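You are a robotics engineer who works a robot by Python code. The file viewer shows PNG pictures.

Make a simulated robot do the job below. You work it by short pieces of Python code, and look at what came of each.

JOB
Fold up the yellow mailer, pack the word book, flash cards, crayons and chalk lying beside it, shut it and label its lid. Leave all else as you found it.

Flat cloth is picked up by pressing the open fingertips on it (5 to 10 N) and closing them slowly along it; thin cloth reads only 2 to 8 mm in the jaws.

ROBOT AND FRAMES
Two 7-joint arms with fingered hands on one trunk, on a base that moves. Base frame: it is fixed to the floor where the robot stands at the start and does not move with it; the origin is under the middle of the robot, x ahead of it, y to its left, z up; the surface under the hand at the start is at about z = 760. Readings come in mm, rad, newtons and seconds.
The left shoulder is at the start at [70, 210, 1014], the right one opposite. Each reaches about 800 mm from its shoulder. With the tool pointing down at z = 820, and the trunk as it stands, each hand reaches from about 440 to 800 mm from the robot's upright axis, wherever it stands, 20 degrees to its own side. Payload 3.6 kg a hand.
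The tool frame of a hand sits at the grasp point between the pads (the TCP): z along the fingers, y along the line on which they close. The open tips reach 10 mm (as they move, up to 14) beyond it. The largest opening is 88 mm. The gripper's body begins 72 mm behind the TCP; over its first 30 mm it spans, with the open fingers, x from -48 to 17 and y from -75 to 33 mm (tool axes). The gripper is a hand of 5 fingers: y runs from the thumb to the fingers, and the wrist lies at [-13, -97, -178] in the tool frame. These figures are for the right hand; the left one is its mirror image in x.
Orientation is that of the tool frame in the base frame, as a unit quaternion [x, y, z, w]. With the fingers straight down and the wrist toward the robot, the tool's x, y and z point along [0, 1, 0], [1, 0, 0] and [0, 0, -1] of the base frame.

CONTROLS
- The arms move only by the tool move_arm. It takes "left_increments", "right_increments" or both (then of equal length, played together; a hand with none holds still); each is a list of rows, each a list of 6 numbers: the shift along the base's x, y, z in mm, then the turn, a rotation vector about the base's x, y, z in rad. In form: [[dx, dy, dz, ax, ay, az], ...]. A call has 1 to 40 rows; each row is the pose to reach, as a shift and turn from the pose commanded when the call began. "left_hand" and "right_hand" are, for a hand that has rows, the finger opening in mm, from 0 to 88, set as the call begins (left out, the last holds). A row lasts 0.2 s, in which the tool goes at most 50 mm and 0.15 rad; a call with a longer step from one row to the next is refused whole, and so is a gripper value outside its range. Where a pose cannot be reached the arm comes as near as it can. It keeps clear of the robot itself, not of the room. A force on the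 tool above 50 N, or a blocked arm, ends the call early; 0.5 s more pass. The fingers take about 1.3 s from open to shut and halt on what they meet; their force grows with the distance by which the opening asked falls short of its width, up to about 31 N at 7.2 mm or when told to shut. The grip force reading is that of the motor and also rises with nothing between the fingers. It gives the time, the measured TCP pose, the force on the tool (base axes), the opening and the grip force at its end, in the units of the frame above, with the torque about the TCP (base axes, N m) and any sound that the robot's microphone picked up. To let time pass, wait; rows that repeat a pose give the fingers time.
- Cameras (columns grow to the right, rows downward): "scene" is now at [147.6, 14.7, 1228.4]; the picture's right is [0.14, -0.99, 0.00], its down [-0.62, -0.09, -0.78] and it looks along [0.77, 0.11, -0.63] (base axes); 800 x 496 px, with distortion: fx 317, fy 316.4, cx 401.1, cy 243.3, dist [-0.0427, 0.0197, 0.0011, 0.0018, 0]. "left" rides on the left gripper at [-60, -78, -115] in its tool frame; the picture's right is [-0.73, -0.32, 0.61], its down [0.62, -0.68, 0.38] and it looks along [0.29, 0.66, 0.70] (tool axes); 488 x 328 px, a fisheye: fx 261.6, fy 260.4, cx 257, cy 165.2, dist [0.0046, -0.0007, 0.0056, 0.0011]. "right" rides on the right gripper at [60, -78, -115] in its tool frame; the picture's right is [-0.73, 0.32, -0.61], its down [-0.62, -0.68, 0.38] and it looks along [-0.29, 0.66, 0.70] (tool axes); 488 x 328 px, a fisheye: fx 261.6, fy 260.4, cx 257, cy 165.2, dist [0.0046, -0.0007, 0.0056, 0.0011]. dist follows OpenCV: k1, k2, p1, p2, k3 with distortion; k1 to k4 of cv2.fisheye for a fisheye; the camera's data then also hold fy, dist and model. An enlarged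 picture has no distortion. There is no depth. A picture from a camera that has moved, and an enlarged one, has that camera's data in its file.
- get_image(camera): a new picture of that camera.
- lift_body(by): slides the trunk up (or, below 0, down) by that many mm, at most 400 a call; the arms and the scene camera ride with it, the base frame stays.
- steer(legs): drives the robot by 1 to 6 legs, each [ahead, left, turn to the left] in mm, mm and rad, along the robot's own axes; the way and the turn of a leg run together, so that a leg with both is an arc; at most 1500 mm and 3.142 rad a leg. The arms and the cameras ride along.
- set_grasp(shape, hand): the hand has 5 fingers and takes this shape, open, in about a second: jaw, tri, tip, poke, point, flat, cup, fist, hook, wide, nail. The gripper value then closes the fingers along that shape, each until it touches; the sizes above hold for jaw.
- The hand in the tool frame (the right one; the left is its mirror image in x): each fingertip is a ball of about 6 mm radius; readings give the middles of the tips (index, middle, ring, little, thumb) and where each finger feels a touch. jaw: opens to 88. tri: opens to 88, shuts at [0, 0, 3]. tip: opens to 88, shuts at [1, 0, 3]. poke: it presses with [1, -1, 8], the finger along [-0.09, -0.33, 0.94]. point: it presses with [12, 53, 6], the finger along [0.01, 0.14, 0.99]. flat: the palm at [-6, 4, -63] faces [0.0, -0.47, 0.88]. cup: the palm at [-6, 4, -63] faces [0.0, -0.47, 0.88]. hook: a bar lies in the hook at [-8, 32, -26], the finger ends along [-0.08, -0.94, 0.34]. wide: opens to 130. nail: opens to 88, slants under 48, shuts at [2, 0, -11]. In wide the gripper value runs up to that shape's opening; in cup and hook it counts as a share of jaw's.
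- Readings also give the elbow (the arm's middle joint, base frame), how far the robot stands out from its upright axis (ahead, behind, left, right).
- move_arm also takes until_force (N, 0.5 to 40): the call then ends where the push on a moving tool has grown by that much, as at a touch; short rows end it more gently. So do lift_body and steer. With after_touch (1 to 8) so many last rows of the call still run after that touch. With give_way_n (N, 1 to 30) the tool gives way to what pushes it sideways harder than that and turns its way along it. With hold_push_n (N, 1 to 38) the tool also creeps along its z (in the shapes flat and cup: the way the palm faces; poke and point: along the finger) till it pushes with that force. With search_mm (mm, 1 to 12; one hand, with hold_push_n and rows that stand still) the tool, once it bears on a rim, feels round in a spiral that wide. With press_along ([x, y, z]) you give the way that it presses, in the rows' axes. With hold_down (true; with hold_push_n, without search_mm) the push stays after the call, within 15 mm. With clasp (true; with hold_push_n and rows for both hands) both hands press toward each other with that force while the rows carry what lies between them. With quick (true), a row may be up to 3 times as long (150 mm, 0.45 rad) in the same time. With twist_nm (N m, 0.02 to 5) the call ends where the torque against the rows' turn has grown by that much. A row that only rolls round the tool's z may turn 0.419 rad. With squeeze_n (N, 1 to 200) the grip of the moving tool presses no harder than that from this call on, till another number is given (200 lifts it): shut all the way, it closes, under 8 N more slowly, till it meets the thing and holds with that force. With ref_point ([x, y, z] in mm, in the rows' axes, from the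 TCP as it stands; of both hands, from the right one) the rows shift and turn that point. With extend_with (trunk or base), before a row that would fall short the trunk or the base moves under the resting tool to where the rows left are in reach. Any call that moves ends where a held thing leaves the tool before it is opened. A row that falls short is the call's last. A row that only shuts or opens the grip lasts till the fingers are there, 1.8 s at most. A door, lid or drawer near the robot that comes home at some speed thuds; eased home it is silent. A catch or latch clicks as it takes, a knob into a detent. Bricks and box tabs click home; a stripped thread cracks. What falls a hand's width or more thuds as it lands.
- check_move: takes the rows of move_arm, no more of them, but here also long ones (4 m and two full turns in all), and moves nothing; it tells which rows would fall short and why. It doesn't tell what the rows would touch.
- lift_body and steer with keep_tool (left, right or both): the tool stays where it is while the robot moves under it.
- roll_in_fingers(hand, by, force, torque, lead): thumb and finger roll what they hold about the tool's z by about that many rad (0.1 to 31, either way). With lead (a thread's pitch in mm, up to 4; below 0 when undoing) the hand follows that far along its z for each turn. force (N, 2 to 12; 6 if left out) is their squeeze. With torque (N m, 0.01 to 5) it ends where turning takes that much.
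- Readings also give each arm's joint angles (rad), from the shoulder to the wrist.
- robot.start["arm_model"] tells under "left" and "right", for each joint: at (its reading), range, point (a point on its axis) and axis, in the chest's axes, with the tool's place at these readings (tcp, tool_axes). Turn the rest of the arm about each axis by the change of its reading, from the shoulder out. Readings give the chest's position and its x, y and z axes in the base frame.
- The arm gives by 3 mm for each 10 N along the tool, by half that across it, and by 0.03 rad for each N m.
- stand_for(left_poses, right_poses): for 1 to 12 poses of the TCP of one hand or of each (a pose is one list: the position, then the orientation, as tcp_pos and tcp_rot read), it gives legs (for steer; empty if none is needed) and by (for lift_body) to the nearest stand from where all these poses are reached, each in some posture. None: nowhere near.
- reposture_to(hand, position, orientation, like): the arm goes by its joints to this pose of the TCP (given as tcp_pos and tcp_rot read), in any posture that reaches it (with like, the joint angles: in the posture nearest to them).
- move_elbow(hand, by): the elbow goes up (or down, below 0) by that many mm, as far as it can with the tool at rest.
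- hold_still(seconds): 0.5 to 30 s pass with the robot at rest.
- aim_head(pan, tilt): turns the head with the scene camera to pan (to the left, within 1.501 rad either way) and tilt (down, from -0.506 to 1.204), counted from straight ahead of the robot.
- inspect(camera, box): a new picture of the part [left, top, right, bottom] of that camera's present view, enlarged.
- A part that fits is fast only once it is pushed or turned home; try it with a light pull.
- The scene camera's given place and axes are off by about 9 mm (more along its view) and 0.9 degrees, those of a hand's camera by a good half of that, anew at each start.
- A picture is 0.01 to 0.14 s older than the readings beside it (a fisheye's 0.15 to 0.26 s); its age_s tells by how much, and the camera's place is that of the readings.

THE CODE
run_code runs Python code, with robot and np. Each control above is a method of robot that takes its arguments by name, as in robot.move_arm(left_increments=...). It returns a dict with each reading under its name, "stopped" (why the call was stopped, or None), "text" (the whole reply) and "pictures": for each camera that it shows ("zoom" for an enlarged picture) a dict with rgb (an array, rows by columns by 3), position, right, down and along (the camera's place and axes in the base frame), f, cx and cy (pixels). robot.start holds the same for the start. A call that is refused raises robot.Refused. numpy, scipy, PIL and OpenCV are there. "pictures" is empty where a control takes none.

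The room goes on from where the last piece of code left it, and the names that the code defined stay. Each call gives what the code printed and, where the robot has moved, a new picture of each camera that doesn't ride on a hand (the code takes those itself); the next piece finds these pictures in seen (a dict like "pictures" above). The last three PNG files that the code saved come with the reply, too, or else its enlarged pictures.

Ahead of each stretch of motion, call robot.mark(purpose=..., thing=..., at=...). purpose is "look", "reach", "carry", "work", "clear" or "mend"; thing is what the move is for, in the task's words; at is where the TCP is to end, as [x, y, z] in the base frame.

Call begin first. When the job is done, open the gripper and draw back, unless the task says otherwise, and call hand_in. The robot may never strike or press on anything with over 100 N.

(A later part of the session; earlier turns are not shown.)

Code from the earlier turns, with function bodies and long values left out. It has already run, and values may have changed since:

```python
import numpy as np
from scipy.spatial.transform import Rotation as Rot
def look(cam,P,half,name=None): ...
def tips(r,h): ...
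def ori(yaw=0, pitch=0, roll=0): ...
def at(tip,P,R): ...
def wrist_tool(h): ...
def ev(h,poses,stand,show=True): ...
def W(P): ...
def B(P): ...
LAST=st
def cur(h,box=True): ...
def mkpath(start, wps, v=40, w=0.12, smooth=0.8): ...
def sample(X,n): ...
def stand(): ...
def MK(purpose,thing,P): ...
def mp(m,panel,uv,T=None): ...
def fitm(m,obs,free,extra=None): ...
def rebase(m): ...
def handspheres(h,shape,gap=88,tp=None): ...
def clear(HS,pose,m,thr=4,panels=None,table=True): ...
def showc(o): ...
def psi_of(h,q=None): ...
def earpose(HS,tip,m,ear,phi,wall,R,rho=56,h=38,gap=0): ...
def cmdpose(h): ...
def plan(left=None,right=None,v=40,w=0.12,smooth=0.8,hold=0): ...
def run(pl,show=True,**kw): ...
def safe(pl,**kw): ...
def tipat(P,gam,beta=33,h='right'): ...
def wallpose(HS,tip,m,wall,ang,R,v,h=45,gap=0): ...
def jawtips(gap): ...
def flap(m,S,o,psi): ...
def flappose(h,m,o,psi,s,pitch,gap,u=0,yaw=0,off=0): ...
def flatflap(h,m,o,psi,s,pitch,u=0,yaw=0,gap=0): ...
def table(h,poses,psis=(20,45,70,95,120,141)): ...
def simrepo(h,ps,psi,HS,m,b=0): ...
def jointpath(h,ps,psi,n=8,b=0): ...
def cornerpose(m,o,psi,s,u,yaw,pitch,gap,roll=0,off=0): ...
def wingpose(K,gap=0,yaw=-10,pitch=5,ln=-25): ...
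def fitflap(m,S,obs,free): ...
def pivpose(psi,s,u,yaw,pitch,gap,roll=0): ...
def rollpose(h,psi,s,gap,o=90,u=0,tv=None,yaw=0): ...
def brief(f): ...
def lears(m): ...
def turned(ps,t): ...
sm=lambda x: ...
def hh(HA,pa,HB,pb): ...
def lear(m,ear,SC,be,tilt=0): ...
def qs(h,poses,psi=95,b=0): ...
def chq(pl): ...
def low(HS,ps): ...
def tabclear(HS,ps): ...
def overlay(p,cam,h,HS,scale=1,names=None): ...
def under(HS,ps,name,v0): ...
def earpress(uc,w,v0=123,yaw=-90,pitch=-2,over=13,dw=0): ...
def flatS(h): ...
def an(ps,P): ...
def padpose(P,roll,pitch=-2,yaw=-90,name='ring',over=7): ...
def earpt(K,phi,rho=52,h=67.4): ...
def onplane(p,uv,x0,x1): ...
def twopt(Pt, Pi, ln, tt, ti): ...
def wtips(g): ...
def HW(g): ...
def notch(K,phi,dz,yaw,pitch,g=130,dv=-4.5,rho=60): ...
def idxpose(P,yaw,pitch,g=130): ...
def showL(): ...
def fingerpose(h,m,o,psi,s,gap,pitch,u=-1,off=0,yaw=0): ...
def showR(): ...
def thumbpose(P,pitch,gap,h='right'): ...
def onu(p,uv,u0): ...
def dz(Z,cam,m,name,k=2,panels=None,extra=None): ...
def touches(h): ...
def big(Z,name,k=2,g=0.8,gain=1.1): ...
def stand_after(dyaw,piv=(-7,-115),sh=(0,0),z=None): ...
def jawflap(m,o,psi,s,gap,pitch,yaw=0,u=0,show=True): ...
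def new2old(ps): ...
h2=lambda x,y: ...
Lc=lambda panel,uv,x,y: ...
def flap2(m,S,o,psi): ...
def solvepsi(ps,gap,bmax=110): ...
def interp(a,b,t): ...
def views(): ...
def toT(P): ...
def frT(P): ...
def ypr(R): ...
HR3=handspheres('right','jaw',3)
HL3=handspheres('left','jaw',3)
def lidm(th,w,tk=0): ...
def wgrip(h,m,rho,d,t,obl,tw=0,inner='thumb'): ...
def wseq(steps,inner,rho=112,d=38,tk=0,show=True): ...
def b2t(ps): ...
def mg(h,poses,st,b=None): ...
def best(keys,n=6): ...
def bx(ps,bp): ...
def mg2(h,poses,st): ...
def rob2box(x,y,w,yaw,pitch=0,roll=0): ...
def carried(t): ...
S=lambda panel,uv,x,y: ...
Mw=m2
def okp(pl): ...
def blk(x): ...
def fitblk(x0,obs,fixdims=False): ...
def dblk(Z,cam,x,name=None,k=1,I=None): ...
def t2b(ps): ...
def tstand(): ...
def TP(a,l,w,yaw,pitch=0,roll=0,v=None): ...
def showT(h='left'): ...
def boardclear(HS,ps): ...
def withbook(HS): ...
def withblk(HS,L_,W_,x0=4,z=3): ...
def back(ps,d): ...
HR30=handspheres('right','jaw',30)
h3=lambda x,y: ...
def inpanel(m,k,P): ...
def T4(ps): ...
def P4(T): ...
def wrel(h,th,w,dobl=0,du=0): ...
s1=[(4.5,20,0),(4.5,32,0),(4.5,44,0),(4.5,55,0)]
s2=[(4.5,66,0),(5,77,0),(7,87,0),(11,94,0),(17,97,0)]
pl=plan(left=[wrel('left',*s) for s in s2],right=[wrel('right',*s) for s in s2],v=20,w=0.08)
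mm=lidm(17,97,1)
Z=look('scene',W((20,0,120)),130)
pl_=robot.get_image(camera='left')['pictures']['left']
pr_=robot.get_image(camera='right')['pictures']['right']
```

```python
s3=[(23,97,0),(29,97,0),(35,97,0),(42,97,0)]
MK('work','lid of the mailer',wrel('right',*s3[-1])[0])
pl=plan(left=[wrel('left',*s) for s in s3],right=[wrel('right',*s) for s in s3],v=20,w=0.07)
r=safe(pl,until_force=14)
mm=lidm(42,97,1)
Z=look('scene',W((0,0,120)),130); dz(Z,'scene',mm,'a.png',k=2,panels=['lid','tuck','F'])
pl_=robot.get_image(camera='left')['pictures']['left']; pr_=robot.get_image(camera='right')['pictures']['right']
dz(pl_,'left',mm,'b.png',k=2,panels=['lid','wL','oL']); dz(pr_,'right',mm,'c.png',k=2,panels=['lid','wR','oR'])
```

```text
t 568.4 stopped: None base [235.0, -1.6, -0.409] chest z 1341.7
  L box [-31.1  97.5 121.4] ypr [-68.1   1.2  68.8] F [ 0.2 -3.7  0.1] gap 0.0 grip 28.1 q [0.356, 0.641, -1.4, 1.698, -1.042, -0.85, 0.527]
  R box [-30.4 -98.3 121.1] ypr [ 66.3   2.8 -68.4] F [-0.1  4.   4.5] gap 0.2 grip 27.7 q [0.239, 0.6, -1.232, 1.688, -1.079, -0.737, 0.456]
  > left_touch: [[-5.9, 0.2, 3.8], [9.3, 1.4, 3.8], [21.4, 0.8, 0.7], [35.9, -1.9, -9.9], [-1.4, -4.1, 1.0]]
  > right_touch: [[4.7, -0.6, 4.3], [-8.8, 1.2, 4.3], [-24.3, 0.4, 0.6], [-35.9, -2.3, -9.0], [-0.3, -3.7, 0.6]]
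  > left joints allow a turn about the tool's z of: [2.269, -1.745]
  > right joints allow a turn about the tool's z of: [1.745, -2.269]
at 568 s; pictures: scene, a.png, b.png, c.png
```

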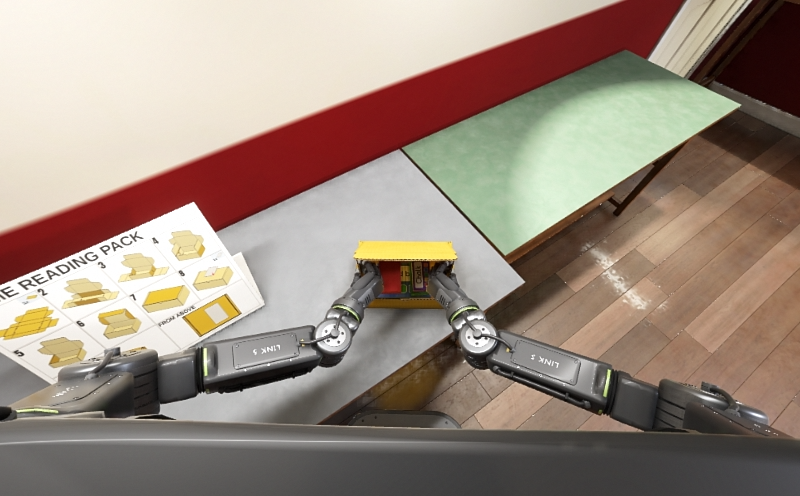

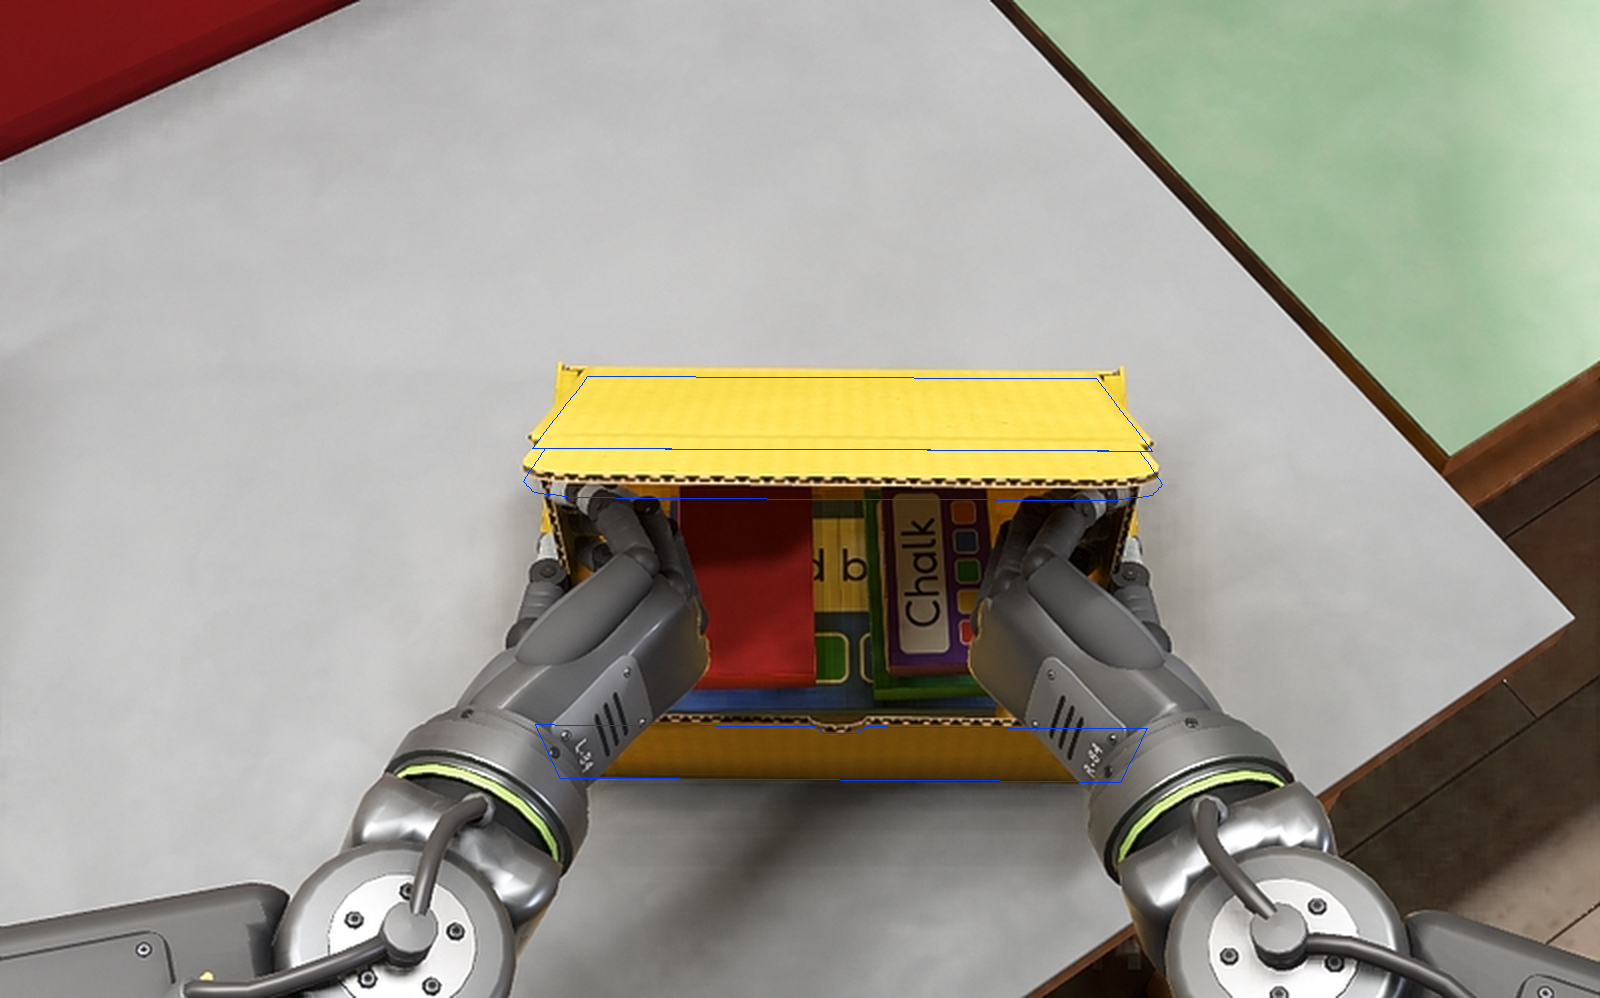

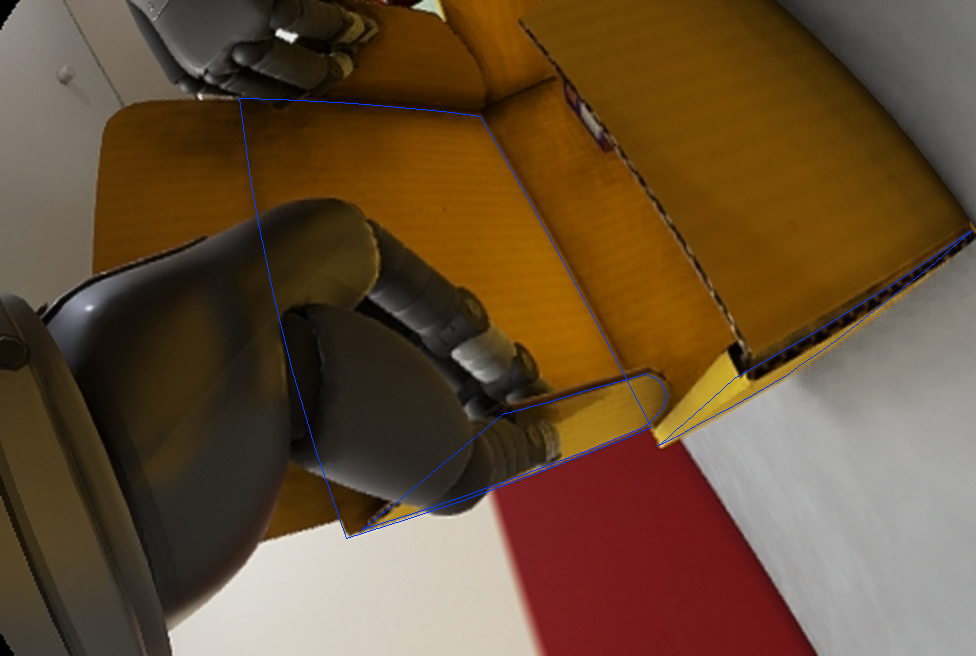

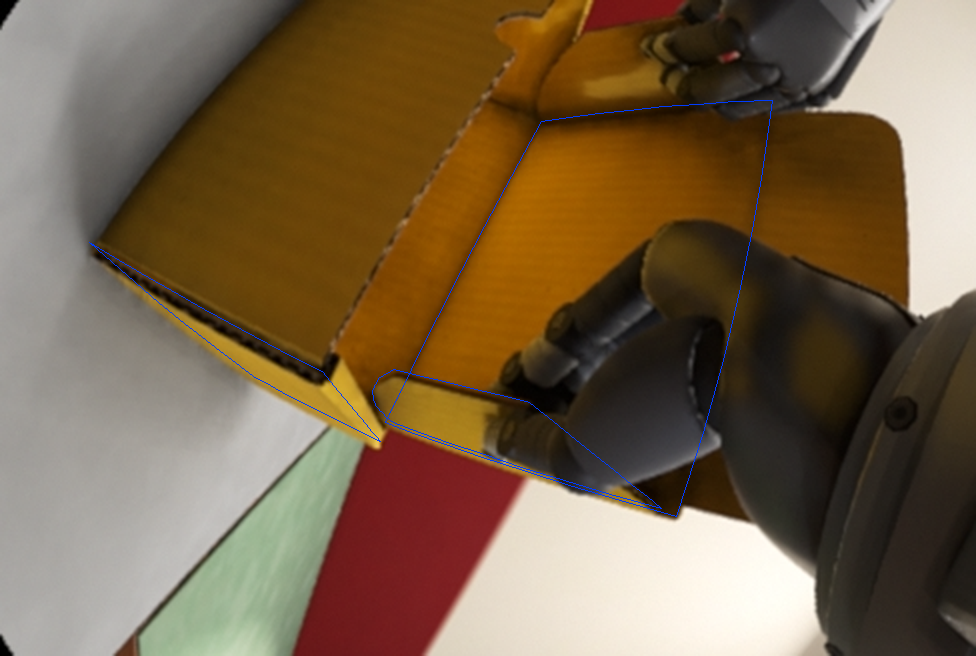

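```python
Ry=lambda a:Rot.from_euler('y',a,degrees=True).as_matrix()
IDX={'right':np.array([5,5.,3]),'left':np.array([-5,5.,3])}
def tko(be,yaw=85,pit=0): return Ry(-be)@ori(yaw,pit,0)
def tpose(th,ph,s,be,v=50,off=0,yaw=85,pit=0):
    m=lidm(th,88,ph); P=mp(m,'tuck',[(301.5+s,v,-3-6-off)])[0]
    return at(IDX['right'],P,tko(be,yaw,pit))
def lpose(th,rho,v,be=0,off=0,yaw=-85,pit=0):
    m=lidm(th,88,0); P=mp(m,'lid',[(151.7+rho,v,-3-6-off)])[0]
    return at(IDX['left'],P,Ry(-be)@ori(yaw,pit,0))
HR0=handspheres('right','jaw',0); HL0=handspheres('left','jaw',0); HR24=handspheres('right','jaw',24); HL24=handspheres('left','jaw',24)
Lnow=cur('left')
SQ=[(41.5,1,57,0),(42,18,57,3),(43,37,57,8),(44,60,55,25),(45,85,52,45),(47,104,48,60),(56,104,46,68),(68,103,45,75)]
for yaw,pit in((85,0),(70,0),(85,10)):
  print('yaw',yaw,pit)
  P_=[]
  for th,ph,s,be in SQ:
    a=tpose(th,ph,s,be,50,0,yaw,pit); m=lidm(th,88,ph); P_.append(a)
    b=Lnow if ph<40 else lpose(th,95,55)
    print((th,ph),np.round(a[0]),ypr(a[1]),'wr',np.round(a[0]+a[1]@wrist_tool('right')),hh(HR0,a,HL0,b),showc(clear(HR0,a,m,6)))
  ev('right',P_,stand())
print(psi_of('right'),psi_of('left'))
Ls_=[lpose(th,95,55) for th in (44,60,75,90)]
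for th,b in zip((44,60,75,90),Ls_): print(np.round(b[0]),showc(clear(HL0,b,lidm(th,88,40),8)))
ev('left',Ls_,stand());
```

```text
yaw 85 0
(41.5, 1) [-52.  45. 236.] [85. -0.  0.] wr [-47. -53. 414.] (42, 'index_tip', 'little') index_tip/tuck:-0.4 thumb_tip/tuck:1.9 index/tuck:3.9
(42, 18) [-65.  45. 223.] [85.  0. -3.] wr [-71. -53. 401.] (27, 'index_tip', 'palm') index_tip/tuck:-0.5 thumb_tip/tuck:1.1 index/tuck:4.8
(43, 37) [-77.  45. 204.] [85.  1. -8.] wr [-97. -53. 381.] (9, 'index_tip', 'palm') index_tip/tuck:-0.5 thumb_tip/tuck:0.2 middle_tip/tuck:3.8 index/tuck:5.4
(44, 60) [-80.  45. 180.] [ 84.   2. -25.] wr [-152.  -53.  343.] (51, 'little_tip', 'palm') index_tip/tuck:-0.5 thumb_tip/tuck:-0.3 middle_tip/tuck:2.2 index/tuck:5.5
(45, 85) [-73.  45. 157.] [ 83.   5. -45.] wr [-196.  -53.  286.] (57, 'little_tip', 'palm') thumb_tip/tuck:-0.7 index_tip/tuck:-0.5 middle_tip/tuck:0.7 ring_tip/tuck:4.9 index/tuck:5.6 middle/tuck:6
(47, 104) [-63.  45. 143.] [ 80.   9. -60.] wr [-215.  -53.  235.] (52, 'ring_tip', 'index') thumb_tip/tuck:-1.1 middle_tip/tuck:-0.8 index_tip/tuck:-0.5 ring_tip/tuck:2 middle/tuck:4.5 index/tuck:5.5
(56, 104) [-72.  45. 122.] [ 77.  12. -67.] wr [-235.  -53.  192.] (52, 'ring_tip', 'index') thumb_tip/tuck:-1.1 middle_tip/tuck:-1 index_tip/tuck:-0.5 ring_tip/tuck:1.5 middle/tuck:4.2 index/tuck:5.5
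(68, 103) [-79.  45.  91.] [ 71.  18. -74.] wr [-249.  -53.  141.] (51, 'ring_tip', 'index_tip') middle_tip/tuck:-2 thumb_tip/tuck:-1.4 ring_tip/tuck:-0.5 index_tip/tuck:-0.5 middle/tuck:3.1 ring/tuck:5 index/tuck:5.5
    [-52.  45. 236.] | - m0.76 psi 92 [32..128] | + m0.28 psi 56 [32..128]
    [-65.  45. 223.] | - m0.75 psi 90 [29..128] | + m0.27 psi 50 [29..128]
    [-77.  45. 204.] | - m0.69 psi 83 [18..128] | + m0.33 psi 113 [18..128]
    [-80.  45. 180.] | - m0.60 psi 65 [0..128] | + m0.18 psi 41 [0..86]
    [-73.  45. 157.] | - m0.65 psi 18 [-9..126] | + m0.08 psi 108 [77..126]
    [-63.  45. 143.] | - m0.78 psi 32 [-12..119] | + m0.47 psi 74 [-12..119]
    [-72.  45. 122.] | - m0.81 psi 45 [-15..113] | + m0.55 psi 68 [-15..113]
    [-79.  45.  91.] | - m0.74 psi 41 [-15..110] | + m0.70 psi 27 [-15..110]
yaw 70 0
(41.5, 1) [-53.  44. 236.] [70. -0.  0.] wr [-74. -52. 414.] (42, 'index_tip', 'little') thumb_tip/tuck:-0.6 index_tip/tuck:-0.2 thumb/tuck:4.2 index/tuck:5.4
(42, 18) [-67.  44. 223.] [70.  1. -3.] wr [-97. -52. 399.] (27, 'index_tip', 'palm') thumb_tip/tuck:-0.7 index_tip/tuck:-0.3 index/tuck:5.9 thumb/tuck:6
(43, 37) [-78.  44. 204.] [70.  3. -8.] wr [-124.  -52.  377.] (9, 'index_tip', 'palm') thumb_tip/tuck:-0.8 index_tip/tuck:-0.4 middle_tip/tuck:3.7
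(44, 60) [-82.  44. 179.] [ 68.   9. -23.] wr [-176.  -52.  331.] (52, 'little', 'palm') thumb_tip/tuck:-0.9 index_tip/tuck:-0.4 middle_tip/tuck:2.1 index/tuck:5.9
(45, 85) [-74.  44. 156.] [ 63.  19. -42.] wr [-215.  -52.  267.] (57, 'little_tip', 'index') thumb_tip/tuck:-0.9 index_tip/tuck:-0.5 middle_tip/tuck:0.7 ring_tip/tuck:4.8 index/tuck:5.7
(47, 104) [-64.  44. 141.] [ 54.  31. -54.] wr [-229.  -52.  212.] (52, 'ring_tip', 'index') thumb_tip/tuck:-1 middle_tip/tuck:-0.8 index_tip/tuck:-0.5 ring_tip/tuck:2 middle/tuck:4.4 index/tuck:5.5
(56, 104) [-72.  44. 120.] [ 46.  40. -61.] wr [-245.  -52.  167.] (53, 'ring_tip', 'index') thumb_tip/tuck:-1 middle_tip/tuck:-1 index_tip/tuck:-0.5 ring_tip/tuck:1.5 middle/tuck:4.1 index/tuck:5.5
(68, 103) [-79.  44.  90.] [ 35.  52. -65.] wr [-256.  -52.  115.] (52, 'ring_tip', 'index') middle_tip/tuck:-1.9 thumb_tip/tuck:-1.1 index_tip/tuck:-0.5 ring_tip/tuck:-0.3 middle/tuck:3 ring/tuck:5 index/tuck:5.2 thumb/F:5.8
    [-53.  44. 236.] | - m0.71 psi 90 [27..128] | + m0.41 psi 113 [27..128]
    [-67.  44. 223.] | - m0.65 psi 83 [20..128] | + m0.51 psi 104 [20..128]
    [-78.  44. 204.] | - m0.61 psi 77 [2..128] | + m0.35 psi 86 [2..119]
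    [-82.  44. 179.] | - m0.57 psi 59 [-3..128] | + m-0.05 psi 5 []
    [-74.  44. 156.] | - m0.67 psi 14 [-12..119] | + m0.28 psi 72 [23..119]
    [-64.  44. 141.] | - m0.81 psi 41 [-15..117] | + m0.64 psi 54 [-15..117]
    [-72.  44. 120.] | - m0.77 psi 38 [-15..104] | + m0.77 psi 38 [-15..104]
    [-79.  44.  90.] | - m0.68 psi 32 [0..95] | + m0.68 psi 32 [-15..95]
yaw 85 10
(41.5, 1) [-52.  44. 235.] [85. 10.  0.] wr [-50. -83. 393.] (42, 'index_tip', 'little') index_tip/tuck:-0.3 thumb_tip/tuck:0.5 index/tuck:4.7 thumb/tuck:5.3
(42, 18) [-65.  44. 222.] [85. 10. -3.] wr [-72. -83. 380.] (27, 'index_tip', 'palm') thumb_tip/tuck:-0.6 index_tip/tuck:-0.3 thumb/tuck:5.8 index/tuck:5.9
(43, 37) [-77.  44. 203.] [85. 11. -8.] wr [-97. -83. 360.] (9, 'index_tip', 'palm') thumb_tip/tuck:-1.8 index_tip/tuck:-0.3 middle_tip/tuck:4 thumb/tuck:5.8
(44, 60) [-80.  44. 179.] [ 84.  12. -25.] wr [-145.  -83.  323.] (51, 'little_tip', 'palm') thumb_tip/tuck:-2.3 index_tip/tuck:-0.3 middle_tip/tuck:2.3 thumb/tuck:5.6
(45, 85) [-73.  44. 156.] [ 83.  15. -45.] wr [-183.  -83.  269.] (57, 'little_tip', 'palm') thumb_tip/tuck:-2.7 index_tip/tuck:-0.3 middle_tip/tuck:0.9 ring_tip/tuck:5 thumb/tuck:5.4
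(47, 104) [-63.  44. 142.] [ 80.  19. -60.] wr [-199.  -83.  223.] (52, 'ring_tip', 'index') thumb_tip/tuck:-3.2 middle_tip/tuck:-0.6 index_tip/tuck:-0.3 ring_tip/tuck:2.1 thumb/tuck:5.1
(56, 104) [-71.  44. 122.] [ 77.  22. -67.] wr [-217.  -83.  182.] (52, 'ring_tip', 'index') thumb_tip/tuck:-3.2 middle_tip/tuck:-0.8 index_tip/tuck:-0.3 ring_tip/tuck:1.6 thumb/tuck:5 middle/tuck:5.8
(68, 103) [-78.  44.  91.] [ 71.  28. -74.] wr [-230.  -83.  134.] (51, 'ring_tip', 'index_tip') thumb_tip/tuck:-3.5 middle_tip/tuck:-1.8 ring_tip/tuck:-0.4 index_tip/tuck:-0.3 thumb/tuck:4.8 middle/tuck:4.8
    [-52.  44. 235.] | - m0.80 psi 83 [20..128] | + m0.43 psi 54 [20..128]
    [-65.  44. 222.] | - m0.74 psi 74 [14..128] | + m0.43 psi 50 [14..128]
    [-77.  44. 203.] | - m0.69 psi 65 [5..128] | + m0.46 psi 47 [5..128]
    [-80.  44. 179.] | - m0.63 psi 38 [-3..128] | + m0.40 psi 29 [-3..128]
    [-73.  44. 156.] | - m0.69 psi 20 [-9..126] | + m0.40 psi -6 [-9..126]
    [-63.  44. 142.] | - m0.82 psi 36 [-9..122] | + m0.68 psi 81 [-9..122]
    [-71.  44. 122.] | - m0.88 psi 59 [-12..117] | + m0.78 psi 32 [-12..117]
    [-78.  44.  91.] | - m0.80 psi 56 [-12..117] | + m0.80 psi 56 [-12..117]
(54, '-') (63, '-')
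[ 20.  60. 150.] index_tip/lid:-0.4 thumb_tip/lid:1.8 index/lid:4 thumb/lid:7.6
[  2.  60. 131.] index_tip/lid:-0.5 thumb_tip/lid:1 index/lid:5 middle_tip/lid:6.5
[ -9.  60. 108.] index_tip/lid:-0.5 thumb_tip/lid:0 middle_tip/lid:3.1 index/lid:5.5
[-14.  60.  84.] thumb_tip/lid:-1 index_tip/lid:-0.5 middle_tip/lid:-0.5 ring_tip/lid:2.5 middle/lid:4.7 index/lid:5.6
    [ 20.  60. 150.] | - m0.76 psi 95 [23..128] | + m0.76 psi 95 [23..128]
    [  2.  60. 131.] | - m0.80 psi 95 [20..128] | + m0.80 psi 95 [20..128]
    [ -9.  60. 108.] | - m0.82 psi 92 [14..126] | + m0.82 psi 92 [14..128]
    [-14.  60.  84.] | - m0.84 psi 92 [5..126] | + m0.84 psi 92 [5..128]
at 568 s; pictures: none, as the robot has not moved
```

```python
a0=cur('right'); mm=lidm(41.5,97,1); mm['wR']=88
def sh(ps,du=0,dv=0,dw=0): return (ps[0]+np.array([du,dv,dw],float),ps[1])
def pathc(pl,h,HS,m,other=None,HO=None,thr=12,skip=()):
    for i,ps in enumerate(pl[h]):
        c={k:v for k,v in clear(HS,ps,m,thr).items() if k[1] not in skip}
        o=other if other is not None else (pl['left' if h=='right' else 'right'][i] if len(pl)>1 else None)
        print(i,np.round(ps[0]),ypr(ps[1]),hh(HS,ps,HO,o) if o is not None else '',showc(dict(sorted(c.items(),key=lambda x:x[1])[:4])))
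w1=[(*sh(a0,-2,-2,0),2.5),(*sh(a0,-25,-6,1),18),(*sh(a0,-58,-6,8),30)]
p1=plan(right=w1,smooth=0.6); pathc(p1,'right',HR24,mm,Lnow,HL0); chq(p1)
e1=p1['right'][-1]
T0_=tpose(41.5,1,57,0,50,16,80,3)
w2=[(np.array([-122,-75,178.]),tko(50,78,-5)),(np.array([-118,-25,240.]),tko(25,80,0)),(np.array([-80,25,272.]),tko(6,80,3)),(np.array([-45,42,264.]),tko(0,80,3)),T0_]
X=mkpath(e1,w2,45,0.13,0.8); p2={'right':sample(X,int(np.ceil(len(X)/20)))}
pathc(p2,'right',HR3,mm,Lnow,HL0,20); chq({'right':p1['right']+p2['right']})
```

```text
0 [ -31. -100.  119.] [ 65.   3. -68.] (90, 'index', 'index') thumb/wR:-2.7 thumb_tip/wR:1.6 little_tip/lid:8.9 little/lid:10.1
1 [ -34. -101.  121.] [ 66.   3. -68.] (91, 'index', 'index') thumb/wR:-0.9 thumb_tip/wR:1.9 little_tip/lid:9.9 little/lid:11.2
2 [ -45. -102.  122.] [ 66.   3. -68.] (93, 'index', 'index') thumb_tip/wR:3.5 thumb/wR:3.6 ring_tip/wR:10.6
3 [ -64. -104.  124.] [ 66.   3. -68.] (95, 'middle', 'index') thumb_tip/wR:10.3 ring_tip/wR:10.6 middle_tip/wR:10.9
4 [ -84. -104.  128.] [ 66.   3. -68.] (98, 'middle', 'index') 
5 [ -88. -104.  129.] [ 66.   3. -68.] (99, 'middle', 'index') 
every row is in reach
0 [ -90. -103.  131.] [ 66.   3. -68.] (102, 'middle', 'index') 
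1 [-97. -97. 141.] [ 68.   4. -64.] (102, 'middle', 'index') 
2 [-107.  -88.  156.] [ 69.   6. -57.] (103, 'middle', 'palm') 
3 [-117.  -78.  172.] [ 71.   8. -51.] (103, 'middle', 'palm') 
4 [-121.  -66.  189.] [ 73.   8. -44.] (98, 'middle', 'palm') 
5 [-120.  -52.  207.] [ 76.   6. -37.] (92, 'middle', 'palm') little_tip/tuck:18.3
6 [-119.  -37.  225.] [ 78.   5. -30.] (89, 'middle', 'palm') little_tip/tuck:18.3 ring_tip/tuck:19.6
7 [-114.  -21.  241.] [ 79.   5. -23.] (86, 'middle', 'palm') ring_tip/tuck:17
8 [-101.   -2.  255.] [ 79.   4. -16.] (80, 'index_tip', 'palm') ring_tip/tuck:16.9 middle_tip/tuck:18
9 [-85.  17. 266.] [80.  4. -9.] (76, 'index_tip', 'palm') middle_tip/tuck:19.2
10 [-59.  35. 264.] [80.  3. -3.] (69, 'index_tip', 'palm') thumb_tip/tuck:16.6 index_tip/tuck:17
11 [-42.  43. 250.] [80.  3. -0.] (58, 'index_tip', 'little') index_tip/tuck:16.9 thumb_tip/tuck:17.5
12 [-40.  44. 246.] [80.  3.  0.] (55, 'index_tip', 'little') index_tip/tuck:15.6 thumb_tip/tuck:16.2
every row is in reach
at 568 s; pictures: scene
```

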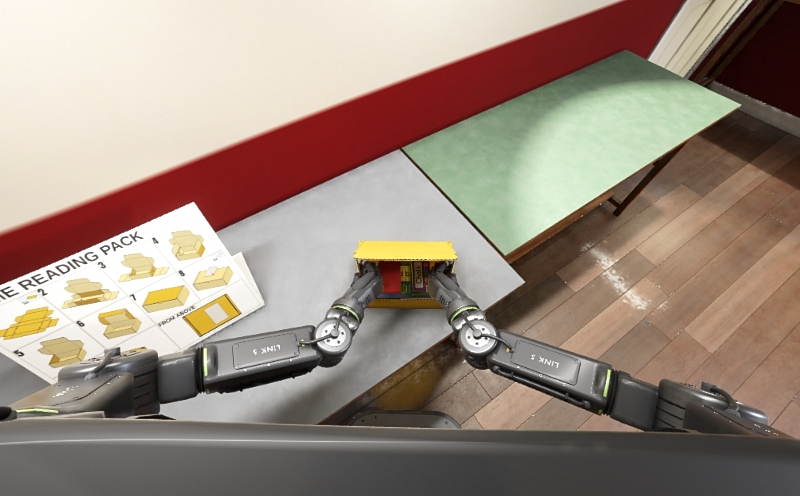

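```python
w1=[(*sh(a0,-1,-3,0),1.6),(*sh(a0,-25,-7,1),18),(*sh(a0,-58,-6,8),30)]
p1=plan(right=w1,smooth=0.6)
MK('clear','right lid wing',p1['right'][-1][0])
r=safe(p1,right_hand=26)
if r and r['stopped'] is None:
    MK('reach','tuck flap of the lid',T0_[0])
    p2=plan(right=w2,v=45,w=0.13)
    r=safe(p2,right_hand=2)
Z=look('scene',W((0,0,140)),130); dz(Z,'scene',mm,'a.png',k=2,panels=['lid','tuck','F','wR'])
pr_=robot.get_image(camera='right')['pictures']['right']; pl_=robot.get_image(camera='left')['pictures']['left']
dz(pl_,'left',mm,'b.png',k=2,panels=['lid','wL','oL','tuck','wR']); dz(pr_,'right',mm,'c.png',k=2,panels=['lid','tuck','oR','wR'])
```

```text
t 571.5 stopped: None base [235.0, -1.6, -0.409] chest z 1341.7
  L box [-30.9  98.8 121.2] ypr [-67.5   1.6  69. ] F [-0.2 -0.2  1.7] gap 0.0 grip 27.6 q [0.354, 0.641, -1.398, 1.7, -1.04, -0.853, 0.527]
  R box [ -86.9 -105.1  129.3] ypr [ 66.    3.  -68.5] F [ 0.8 -0.1  0.7] gap 24.5 grip 0.0 q [0.117, 0.677, -1.244, 1.838, -1.152, -0.822, 0.442]
  > left_touch: [[-5.6, 0.1, 3.7], [8.9, -0.1, 4.8], [21.8, -1.4, -0.1], [34.9, -4.4, -9.6], [-0.7, -3.5, 0.9]]
  > right joints allow a turn about the tool's z of: [1.92, -1.222]
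t 575.3 stopped: None base [235.0, -1.6, -0.409] chest z 1342.6
  L box [-30.8  99.2 120.9] ypr [-67.3   1.8  68.8] F [ 0.1 -0.6  1.6] gap 0.0 grip 28.1 q [0.353, 0.641, -1.4, 1.7, -1.044, -0.855, 0.529]
  R box [-40.6  41.9 243.6] ypr [80.3  3.1 -0.1] F [ 0.2  1.  -0.2] gap 1.6 grip 0.0 q [0.977, 0.464, -1.339, 1.73, 1.215, -0.915, -0.272]
  > left_touch: [[-5.9, -0.2, 4.6], [9.1, -0.2, 4.2], [23.6, -1.9, 0.4], [37.0, -4.2, -10.5], [0.0, -4.4, 1.1]]
  > right joints allow a turn about the tool's z of: [1.047, -1.745]
at 575 s; pictures: scene, a.png, b.png, c.png
```

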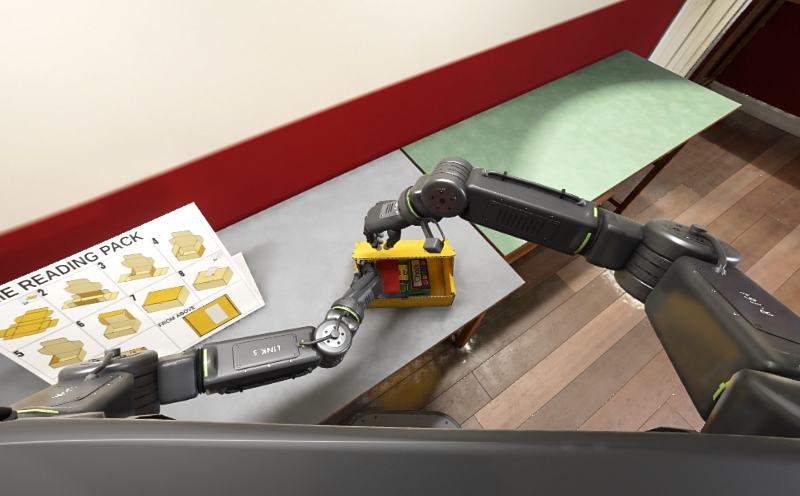

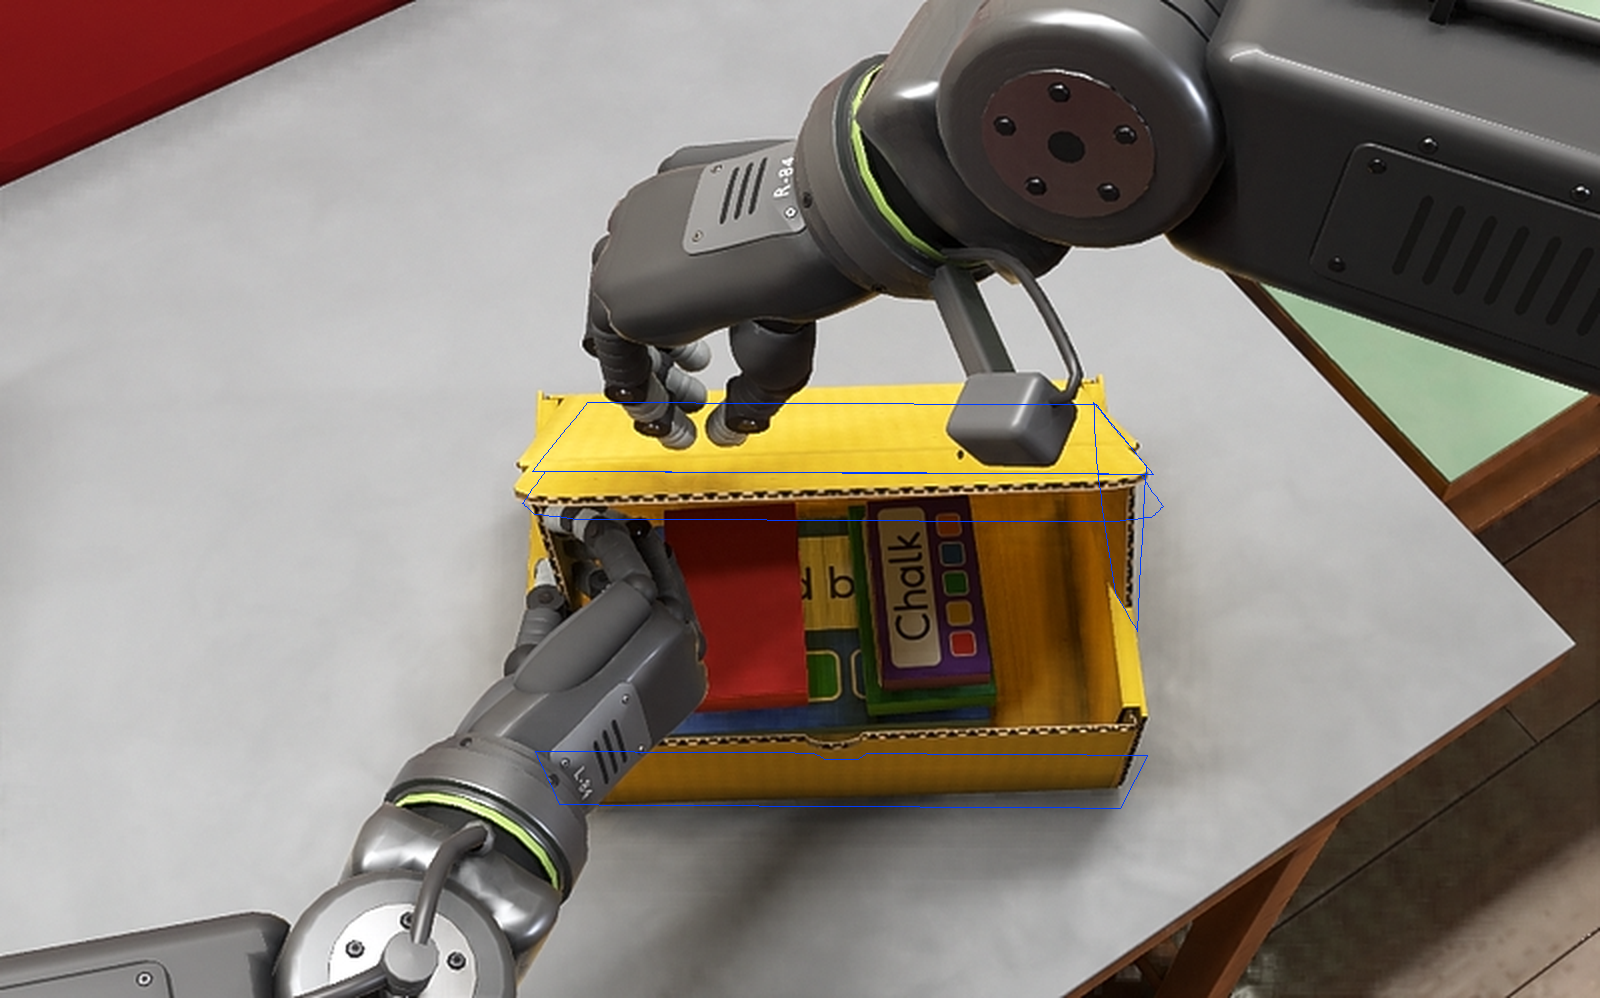

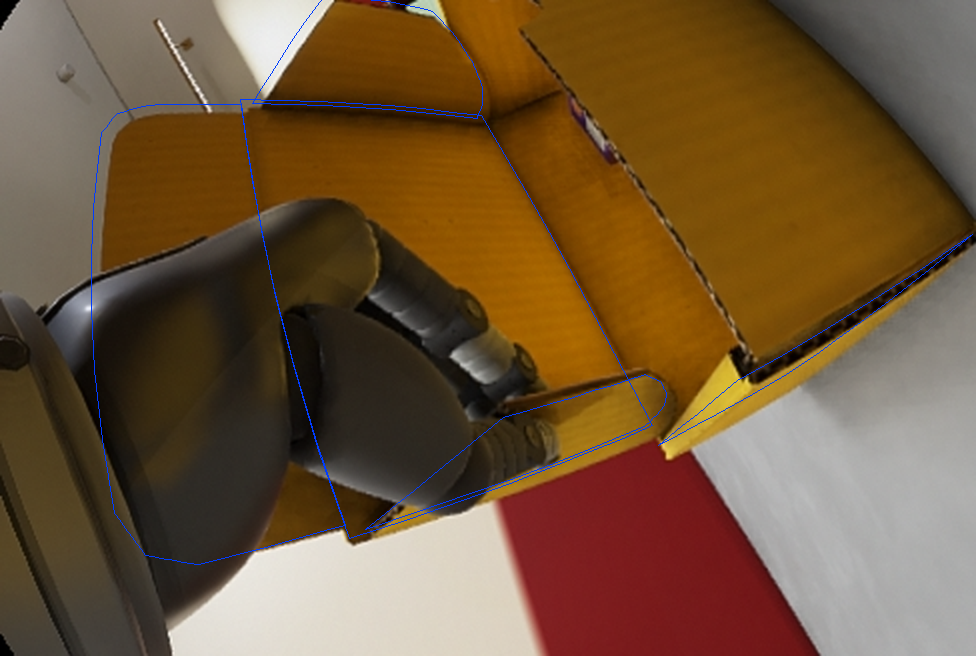

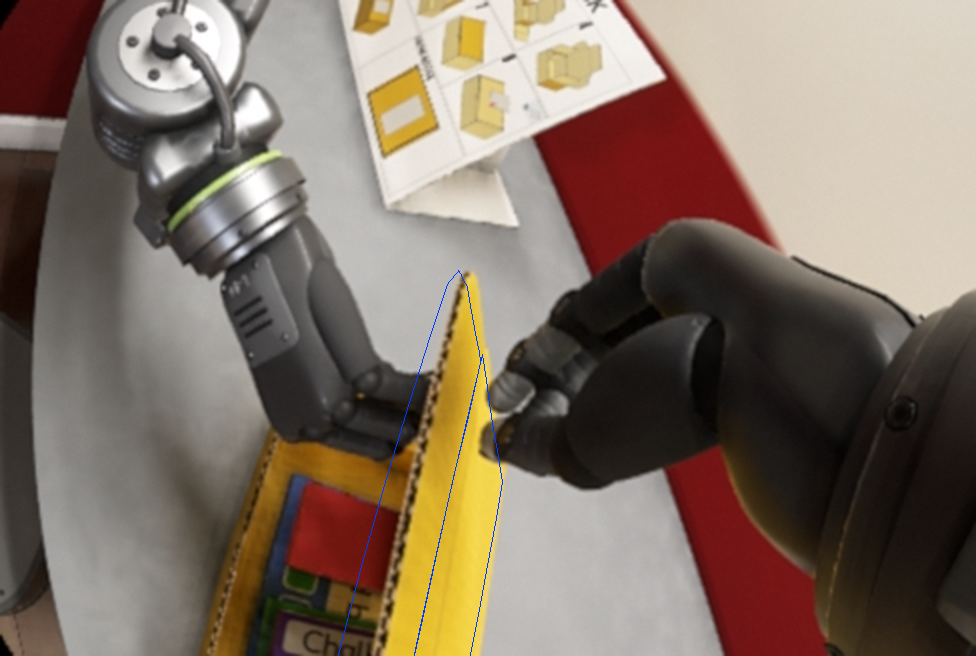

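```python
obs=[('scene',Z,'lid',(301.5,107.5,-2),h2(518,464)),('scene',Z,'lid',(301.5,-107.5,-2),h2(1138,446)),
('scene',Z,'tuck',(371.5,83,-1.5),h2(565,500)),('scene',Z,'tuck',(371.5,-83,-1.5),h2(1100,485)),
('scene',Z,'F',(-151.5,-116,-1.5),h2(1135,727)),('scene',Z,'F',(-151.5,0,-1.5),h2(835,737)),('scene',Z,'base',(-78,-118,-3),h2(1120,786)),
('scene',Z,'oL',(78,194,-3),h2(539,392)),('scene',Z,'oR',(78,-194,-3),h2(1102,377)),
('right',pr_,'tuck',(371.5,88,-1.5),h2(466,274)),('left',pl_,'lid',(301.5,107.5,-1.5),h2(352,541)),('left',pl_,'oL',(78,194,-3),h2(668,459))]
m2=fitm(dict(mm,wL=95),obs,['u','v','yaw','lid','tuck'])
dz(Z,'scene',m2,'a.png',k=2,panels=['lid','tuck','F','wR']); dz(pl_,'left',m2,'b.png',k=2,panels=['lid','wL','oL','tuck','wR']); dz(pr_,'right',m2,'c.png',k=2,panels=['lid','tuck','oL'])
```

```text
{'u': 7.0, 'v': 5.1, 'yaw': 2.3, 'lid': 42.3, 'tuck': -2.2} res mm [ 1.   0.1 -0.  -0.1  1.2  0.2 -0.  -0.1  1.8  1.   0.2  0.8 -0.7  1.2  0.1 -0.6  0.7 -1.3  0.1  0.5  1.7  2.1 -0.3  2.9]
at 575 s; pictures: a.png, b.png, c.png
```

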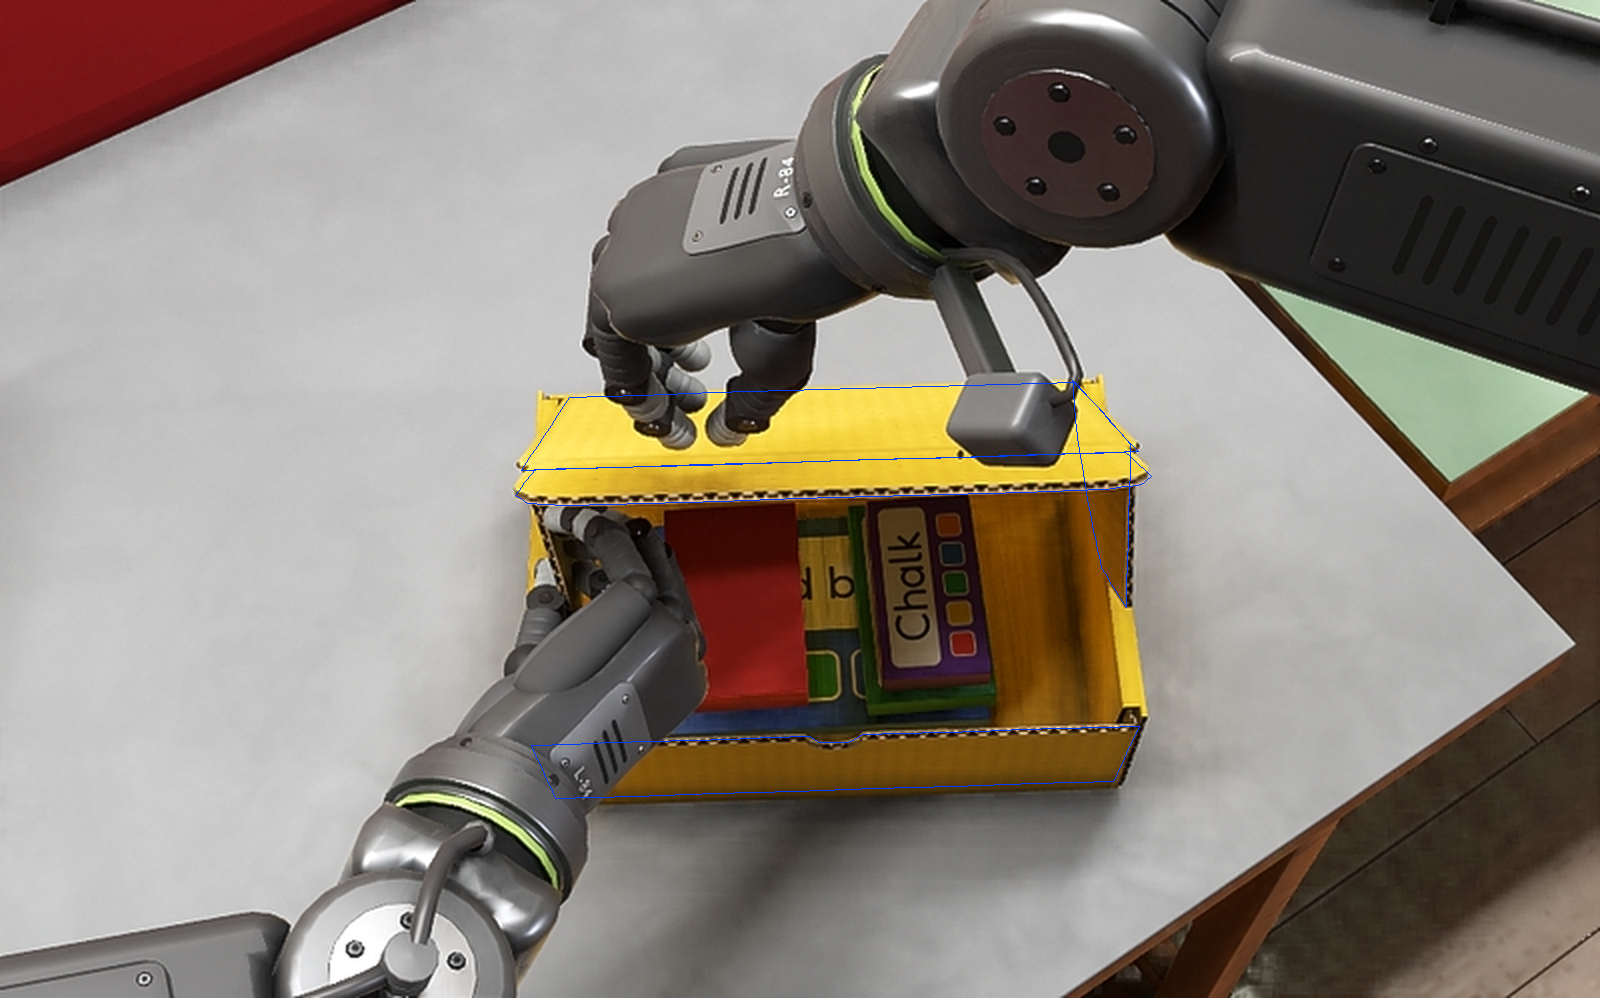

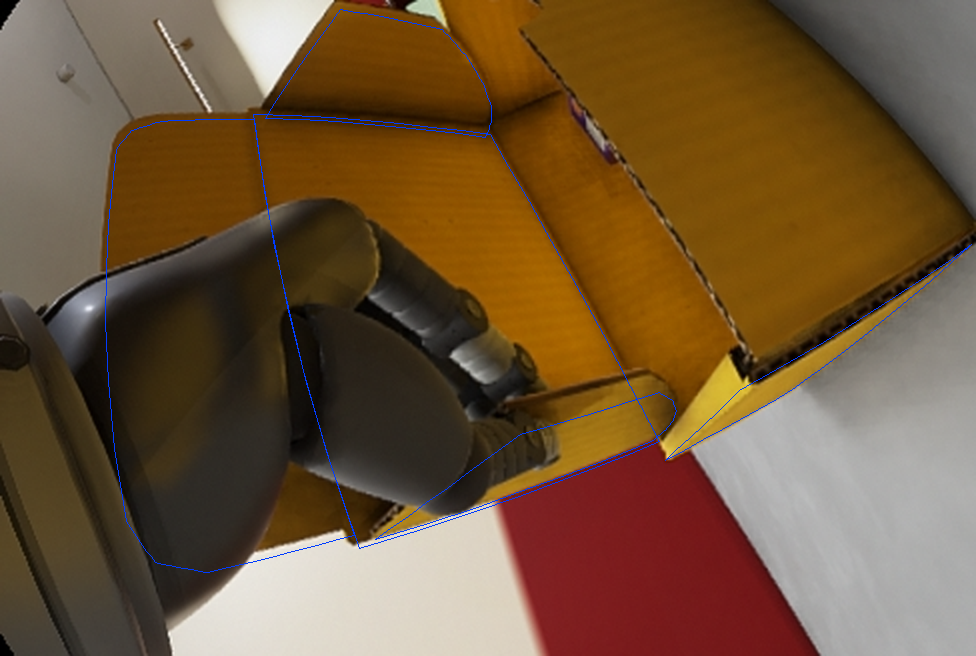

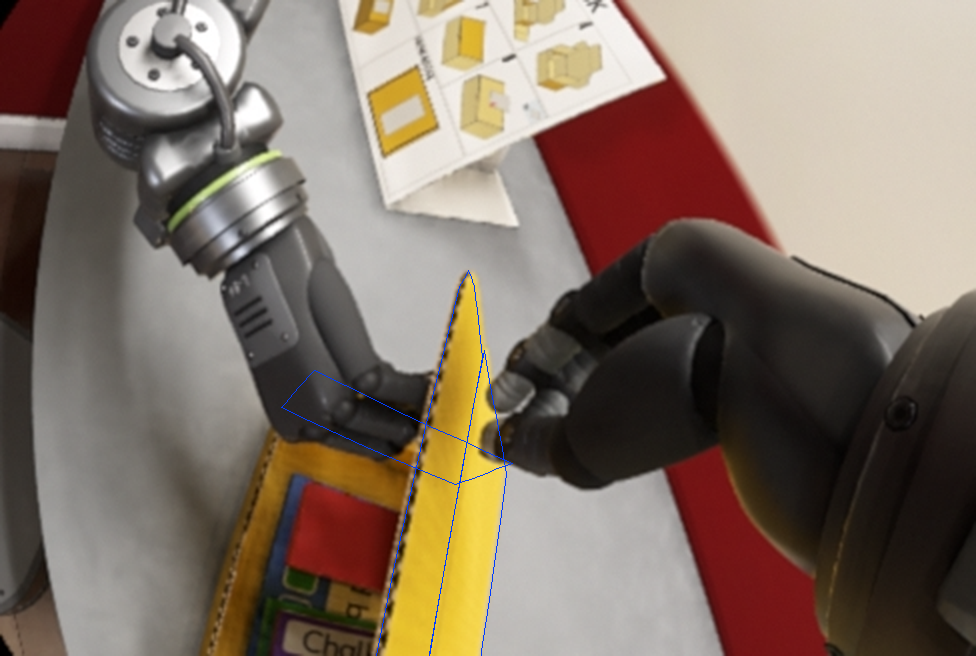

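```python
Mw.update(u=6.5,v=4.5,yaw=2.3,lid=42.3,tuck=-2,wL=88,wR=88); rebase(Mw)
Lnow=cur('left'); print(np.round(Lnow[0],1),ypr(Lnow[1]))
for tk in (25,30,35,40): print(tk,showc(clear(HL0,Lnow,lidm(42.3,88,tk),25,panels=['tuck'],table=False)))
print(np.round(inpanel(lidm(42.3,88,-2),'tuck',[B(x) for x in tips(LAST,'right')])-[301.5,0,-3],1))
VT=56
s4=[(42.3,-2,56,0,VT,3),(42.3,8,56,1,VT,0),(42.3,20,56,4,VT,0),(42.3,35,56,9,VT,0)]
w4=[tpose(*s,80,3) for s in s4]
p4=plan(right=w4,v=12,w=0.08,smooth=0.6,hold=2); pathc(p4,'right',HR3,lidm(42.3,88,35),Lnow,HL0,3)
MK('work','tuck flap of the lid',w4[-1][0])
r=safe(p4,until_force=16)
mm=lidm(42.3,88,35)
Z=look('scene',W((0,0,140)),130); dz(Z,'scene',mm,'a.png',k=2,panels=['lid','tuck','F','wR'])
pr_=robot.get_image(camera='right')['pictures']['right']; pl_=robot.get_image(camera='left')['pictures']['left']
dz(pl_,'left',mm,'b.png',k=2,panels=['lid','wL','oL','tuck','wR']); dz(pr_,'right',mm,'c.png',k=2,panels=['lid','tuck','oR','wR'])
```

```text
{'c': array([ 696.83, -196.24,  761.8 ]), 'yaw': np.float64(-0.36444414996592084)} stand [-495.9   16.    -2.8  580.8]
[-33.5  96.1 120.9] [-70.   2.  69.]
25 little/tuck:13.3 palm/tuck:14.4 little_tip/tuck:18.3
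30 little/tuck:9.7 palm/tuck:10.1 little_tip/tuck:18.3 ring/tuck:23
35 palm/tuck:5.5 little/tuck:5.7 little_tip/tuck:18.3 ring/tuck:19.4
40 palm/tuck:-0.1 little/tuck:1.6 ring/tuck:15.5 little_tip/tuck:18.3
[[ 59.4  47.8 -16.6]
 [ 50.3  44.5 -27. ]
 [ 42.9  42.7 -39.6]
 [ 43.5  40.1 -56.4]
 [ 57.5  32.4 -18.2]]
0 [-46.  41. 243.] [78.  3. -0.] (52, 'index_tip', 'little') 
1 [-49.  47. 238.] [79.  3. -0.] (46, 'index_tip', 'little') 
2 [-55.  50. 232.] [80.  3. -1.] (37, 'index_tip', 'little') 
3 [-63.  50. 225.] [80.  3. -2.] (28, 'index_tip', 'little') 
4 [-69.  50. 216.] [80.  4. -5.] (19, 'index_tip', 'palm') 
5 [-73.  50. 209.] [80.  4. -8.] (11, 'index_tip', 'palm') thumb_tip/tuck:0.6 index_tip/tuck:1.1
6 [-74.  50. 207.] [80.  5. -9.] (9, 'index_tip', 'palm') thumb_tip/tuck:-1 index_tip/tuck:-0.6
7 [-74.  50. 207.] [80.  5. -9.] (9, 'index_tip', 'palm') thumb_tip/tuck:-1 index_tip/tuck:-0.6
8 [-74.  50. 207.] [80.  5. -9.] (9, 'index_tip', 'palm') thumb_tip/tuck:-1 index_tip/tuck:-0.6
t 578.2 stopped: None base [235.0, -1.6, -0.409] chest z 1342.6
  L box [-34.3  96.3 121.2] ypr [-69.1   2.2  68.8] F [-1.9 -1.7  0. ] gap 0.0 grip 28.2 q [0.351, 0.639, -1.4, 1.695, -1.052, -0.855, 0.538]
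  R box [-74.9  51.4 211.5] ypr [79.5  4.7 -8.8] F [ 0.9 -0.2  6.2] gap 3.0 grip 0.0 q [0.864, 0.483, -1.393, 1.848, 0.89, -0.829, -0.173]
  > left_mean force: [-1.8, -0.62, 0.07]
  > left_touch: [[-6.2, 0.4, 4.2], [8.9, -1.5, 3.2], [22.3, -3.1, -1.9], -, [-0.9, -3.3, 1.0]]
  > right_mean force: [1.11, -0.08, 6.06]
  > right_touch: [[8.2, 7.5, 10.0], -, -, -, [3.0, -10.6, 10.5]]
  > right joints allow a turn about the tool's z of: [1.396, -3.142]
at 578 s; pictures: scene, a.png, b.png, c.png
```

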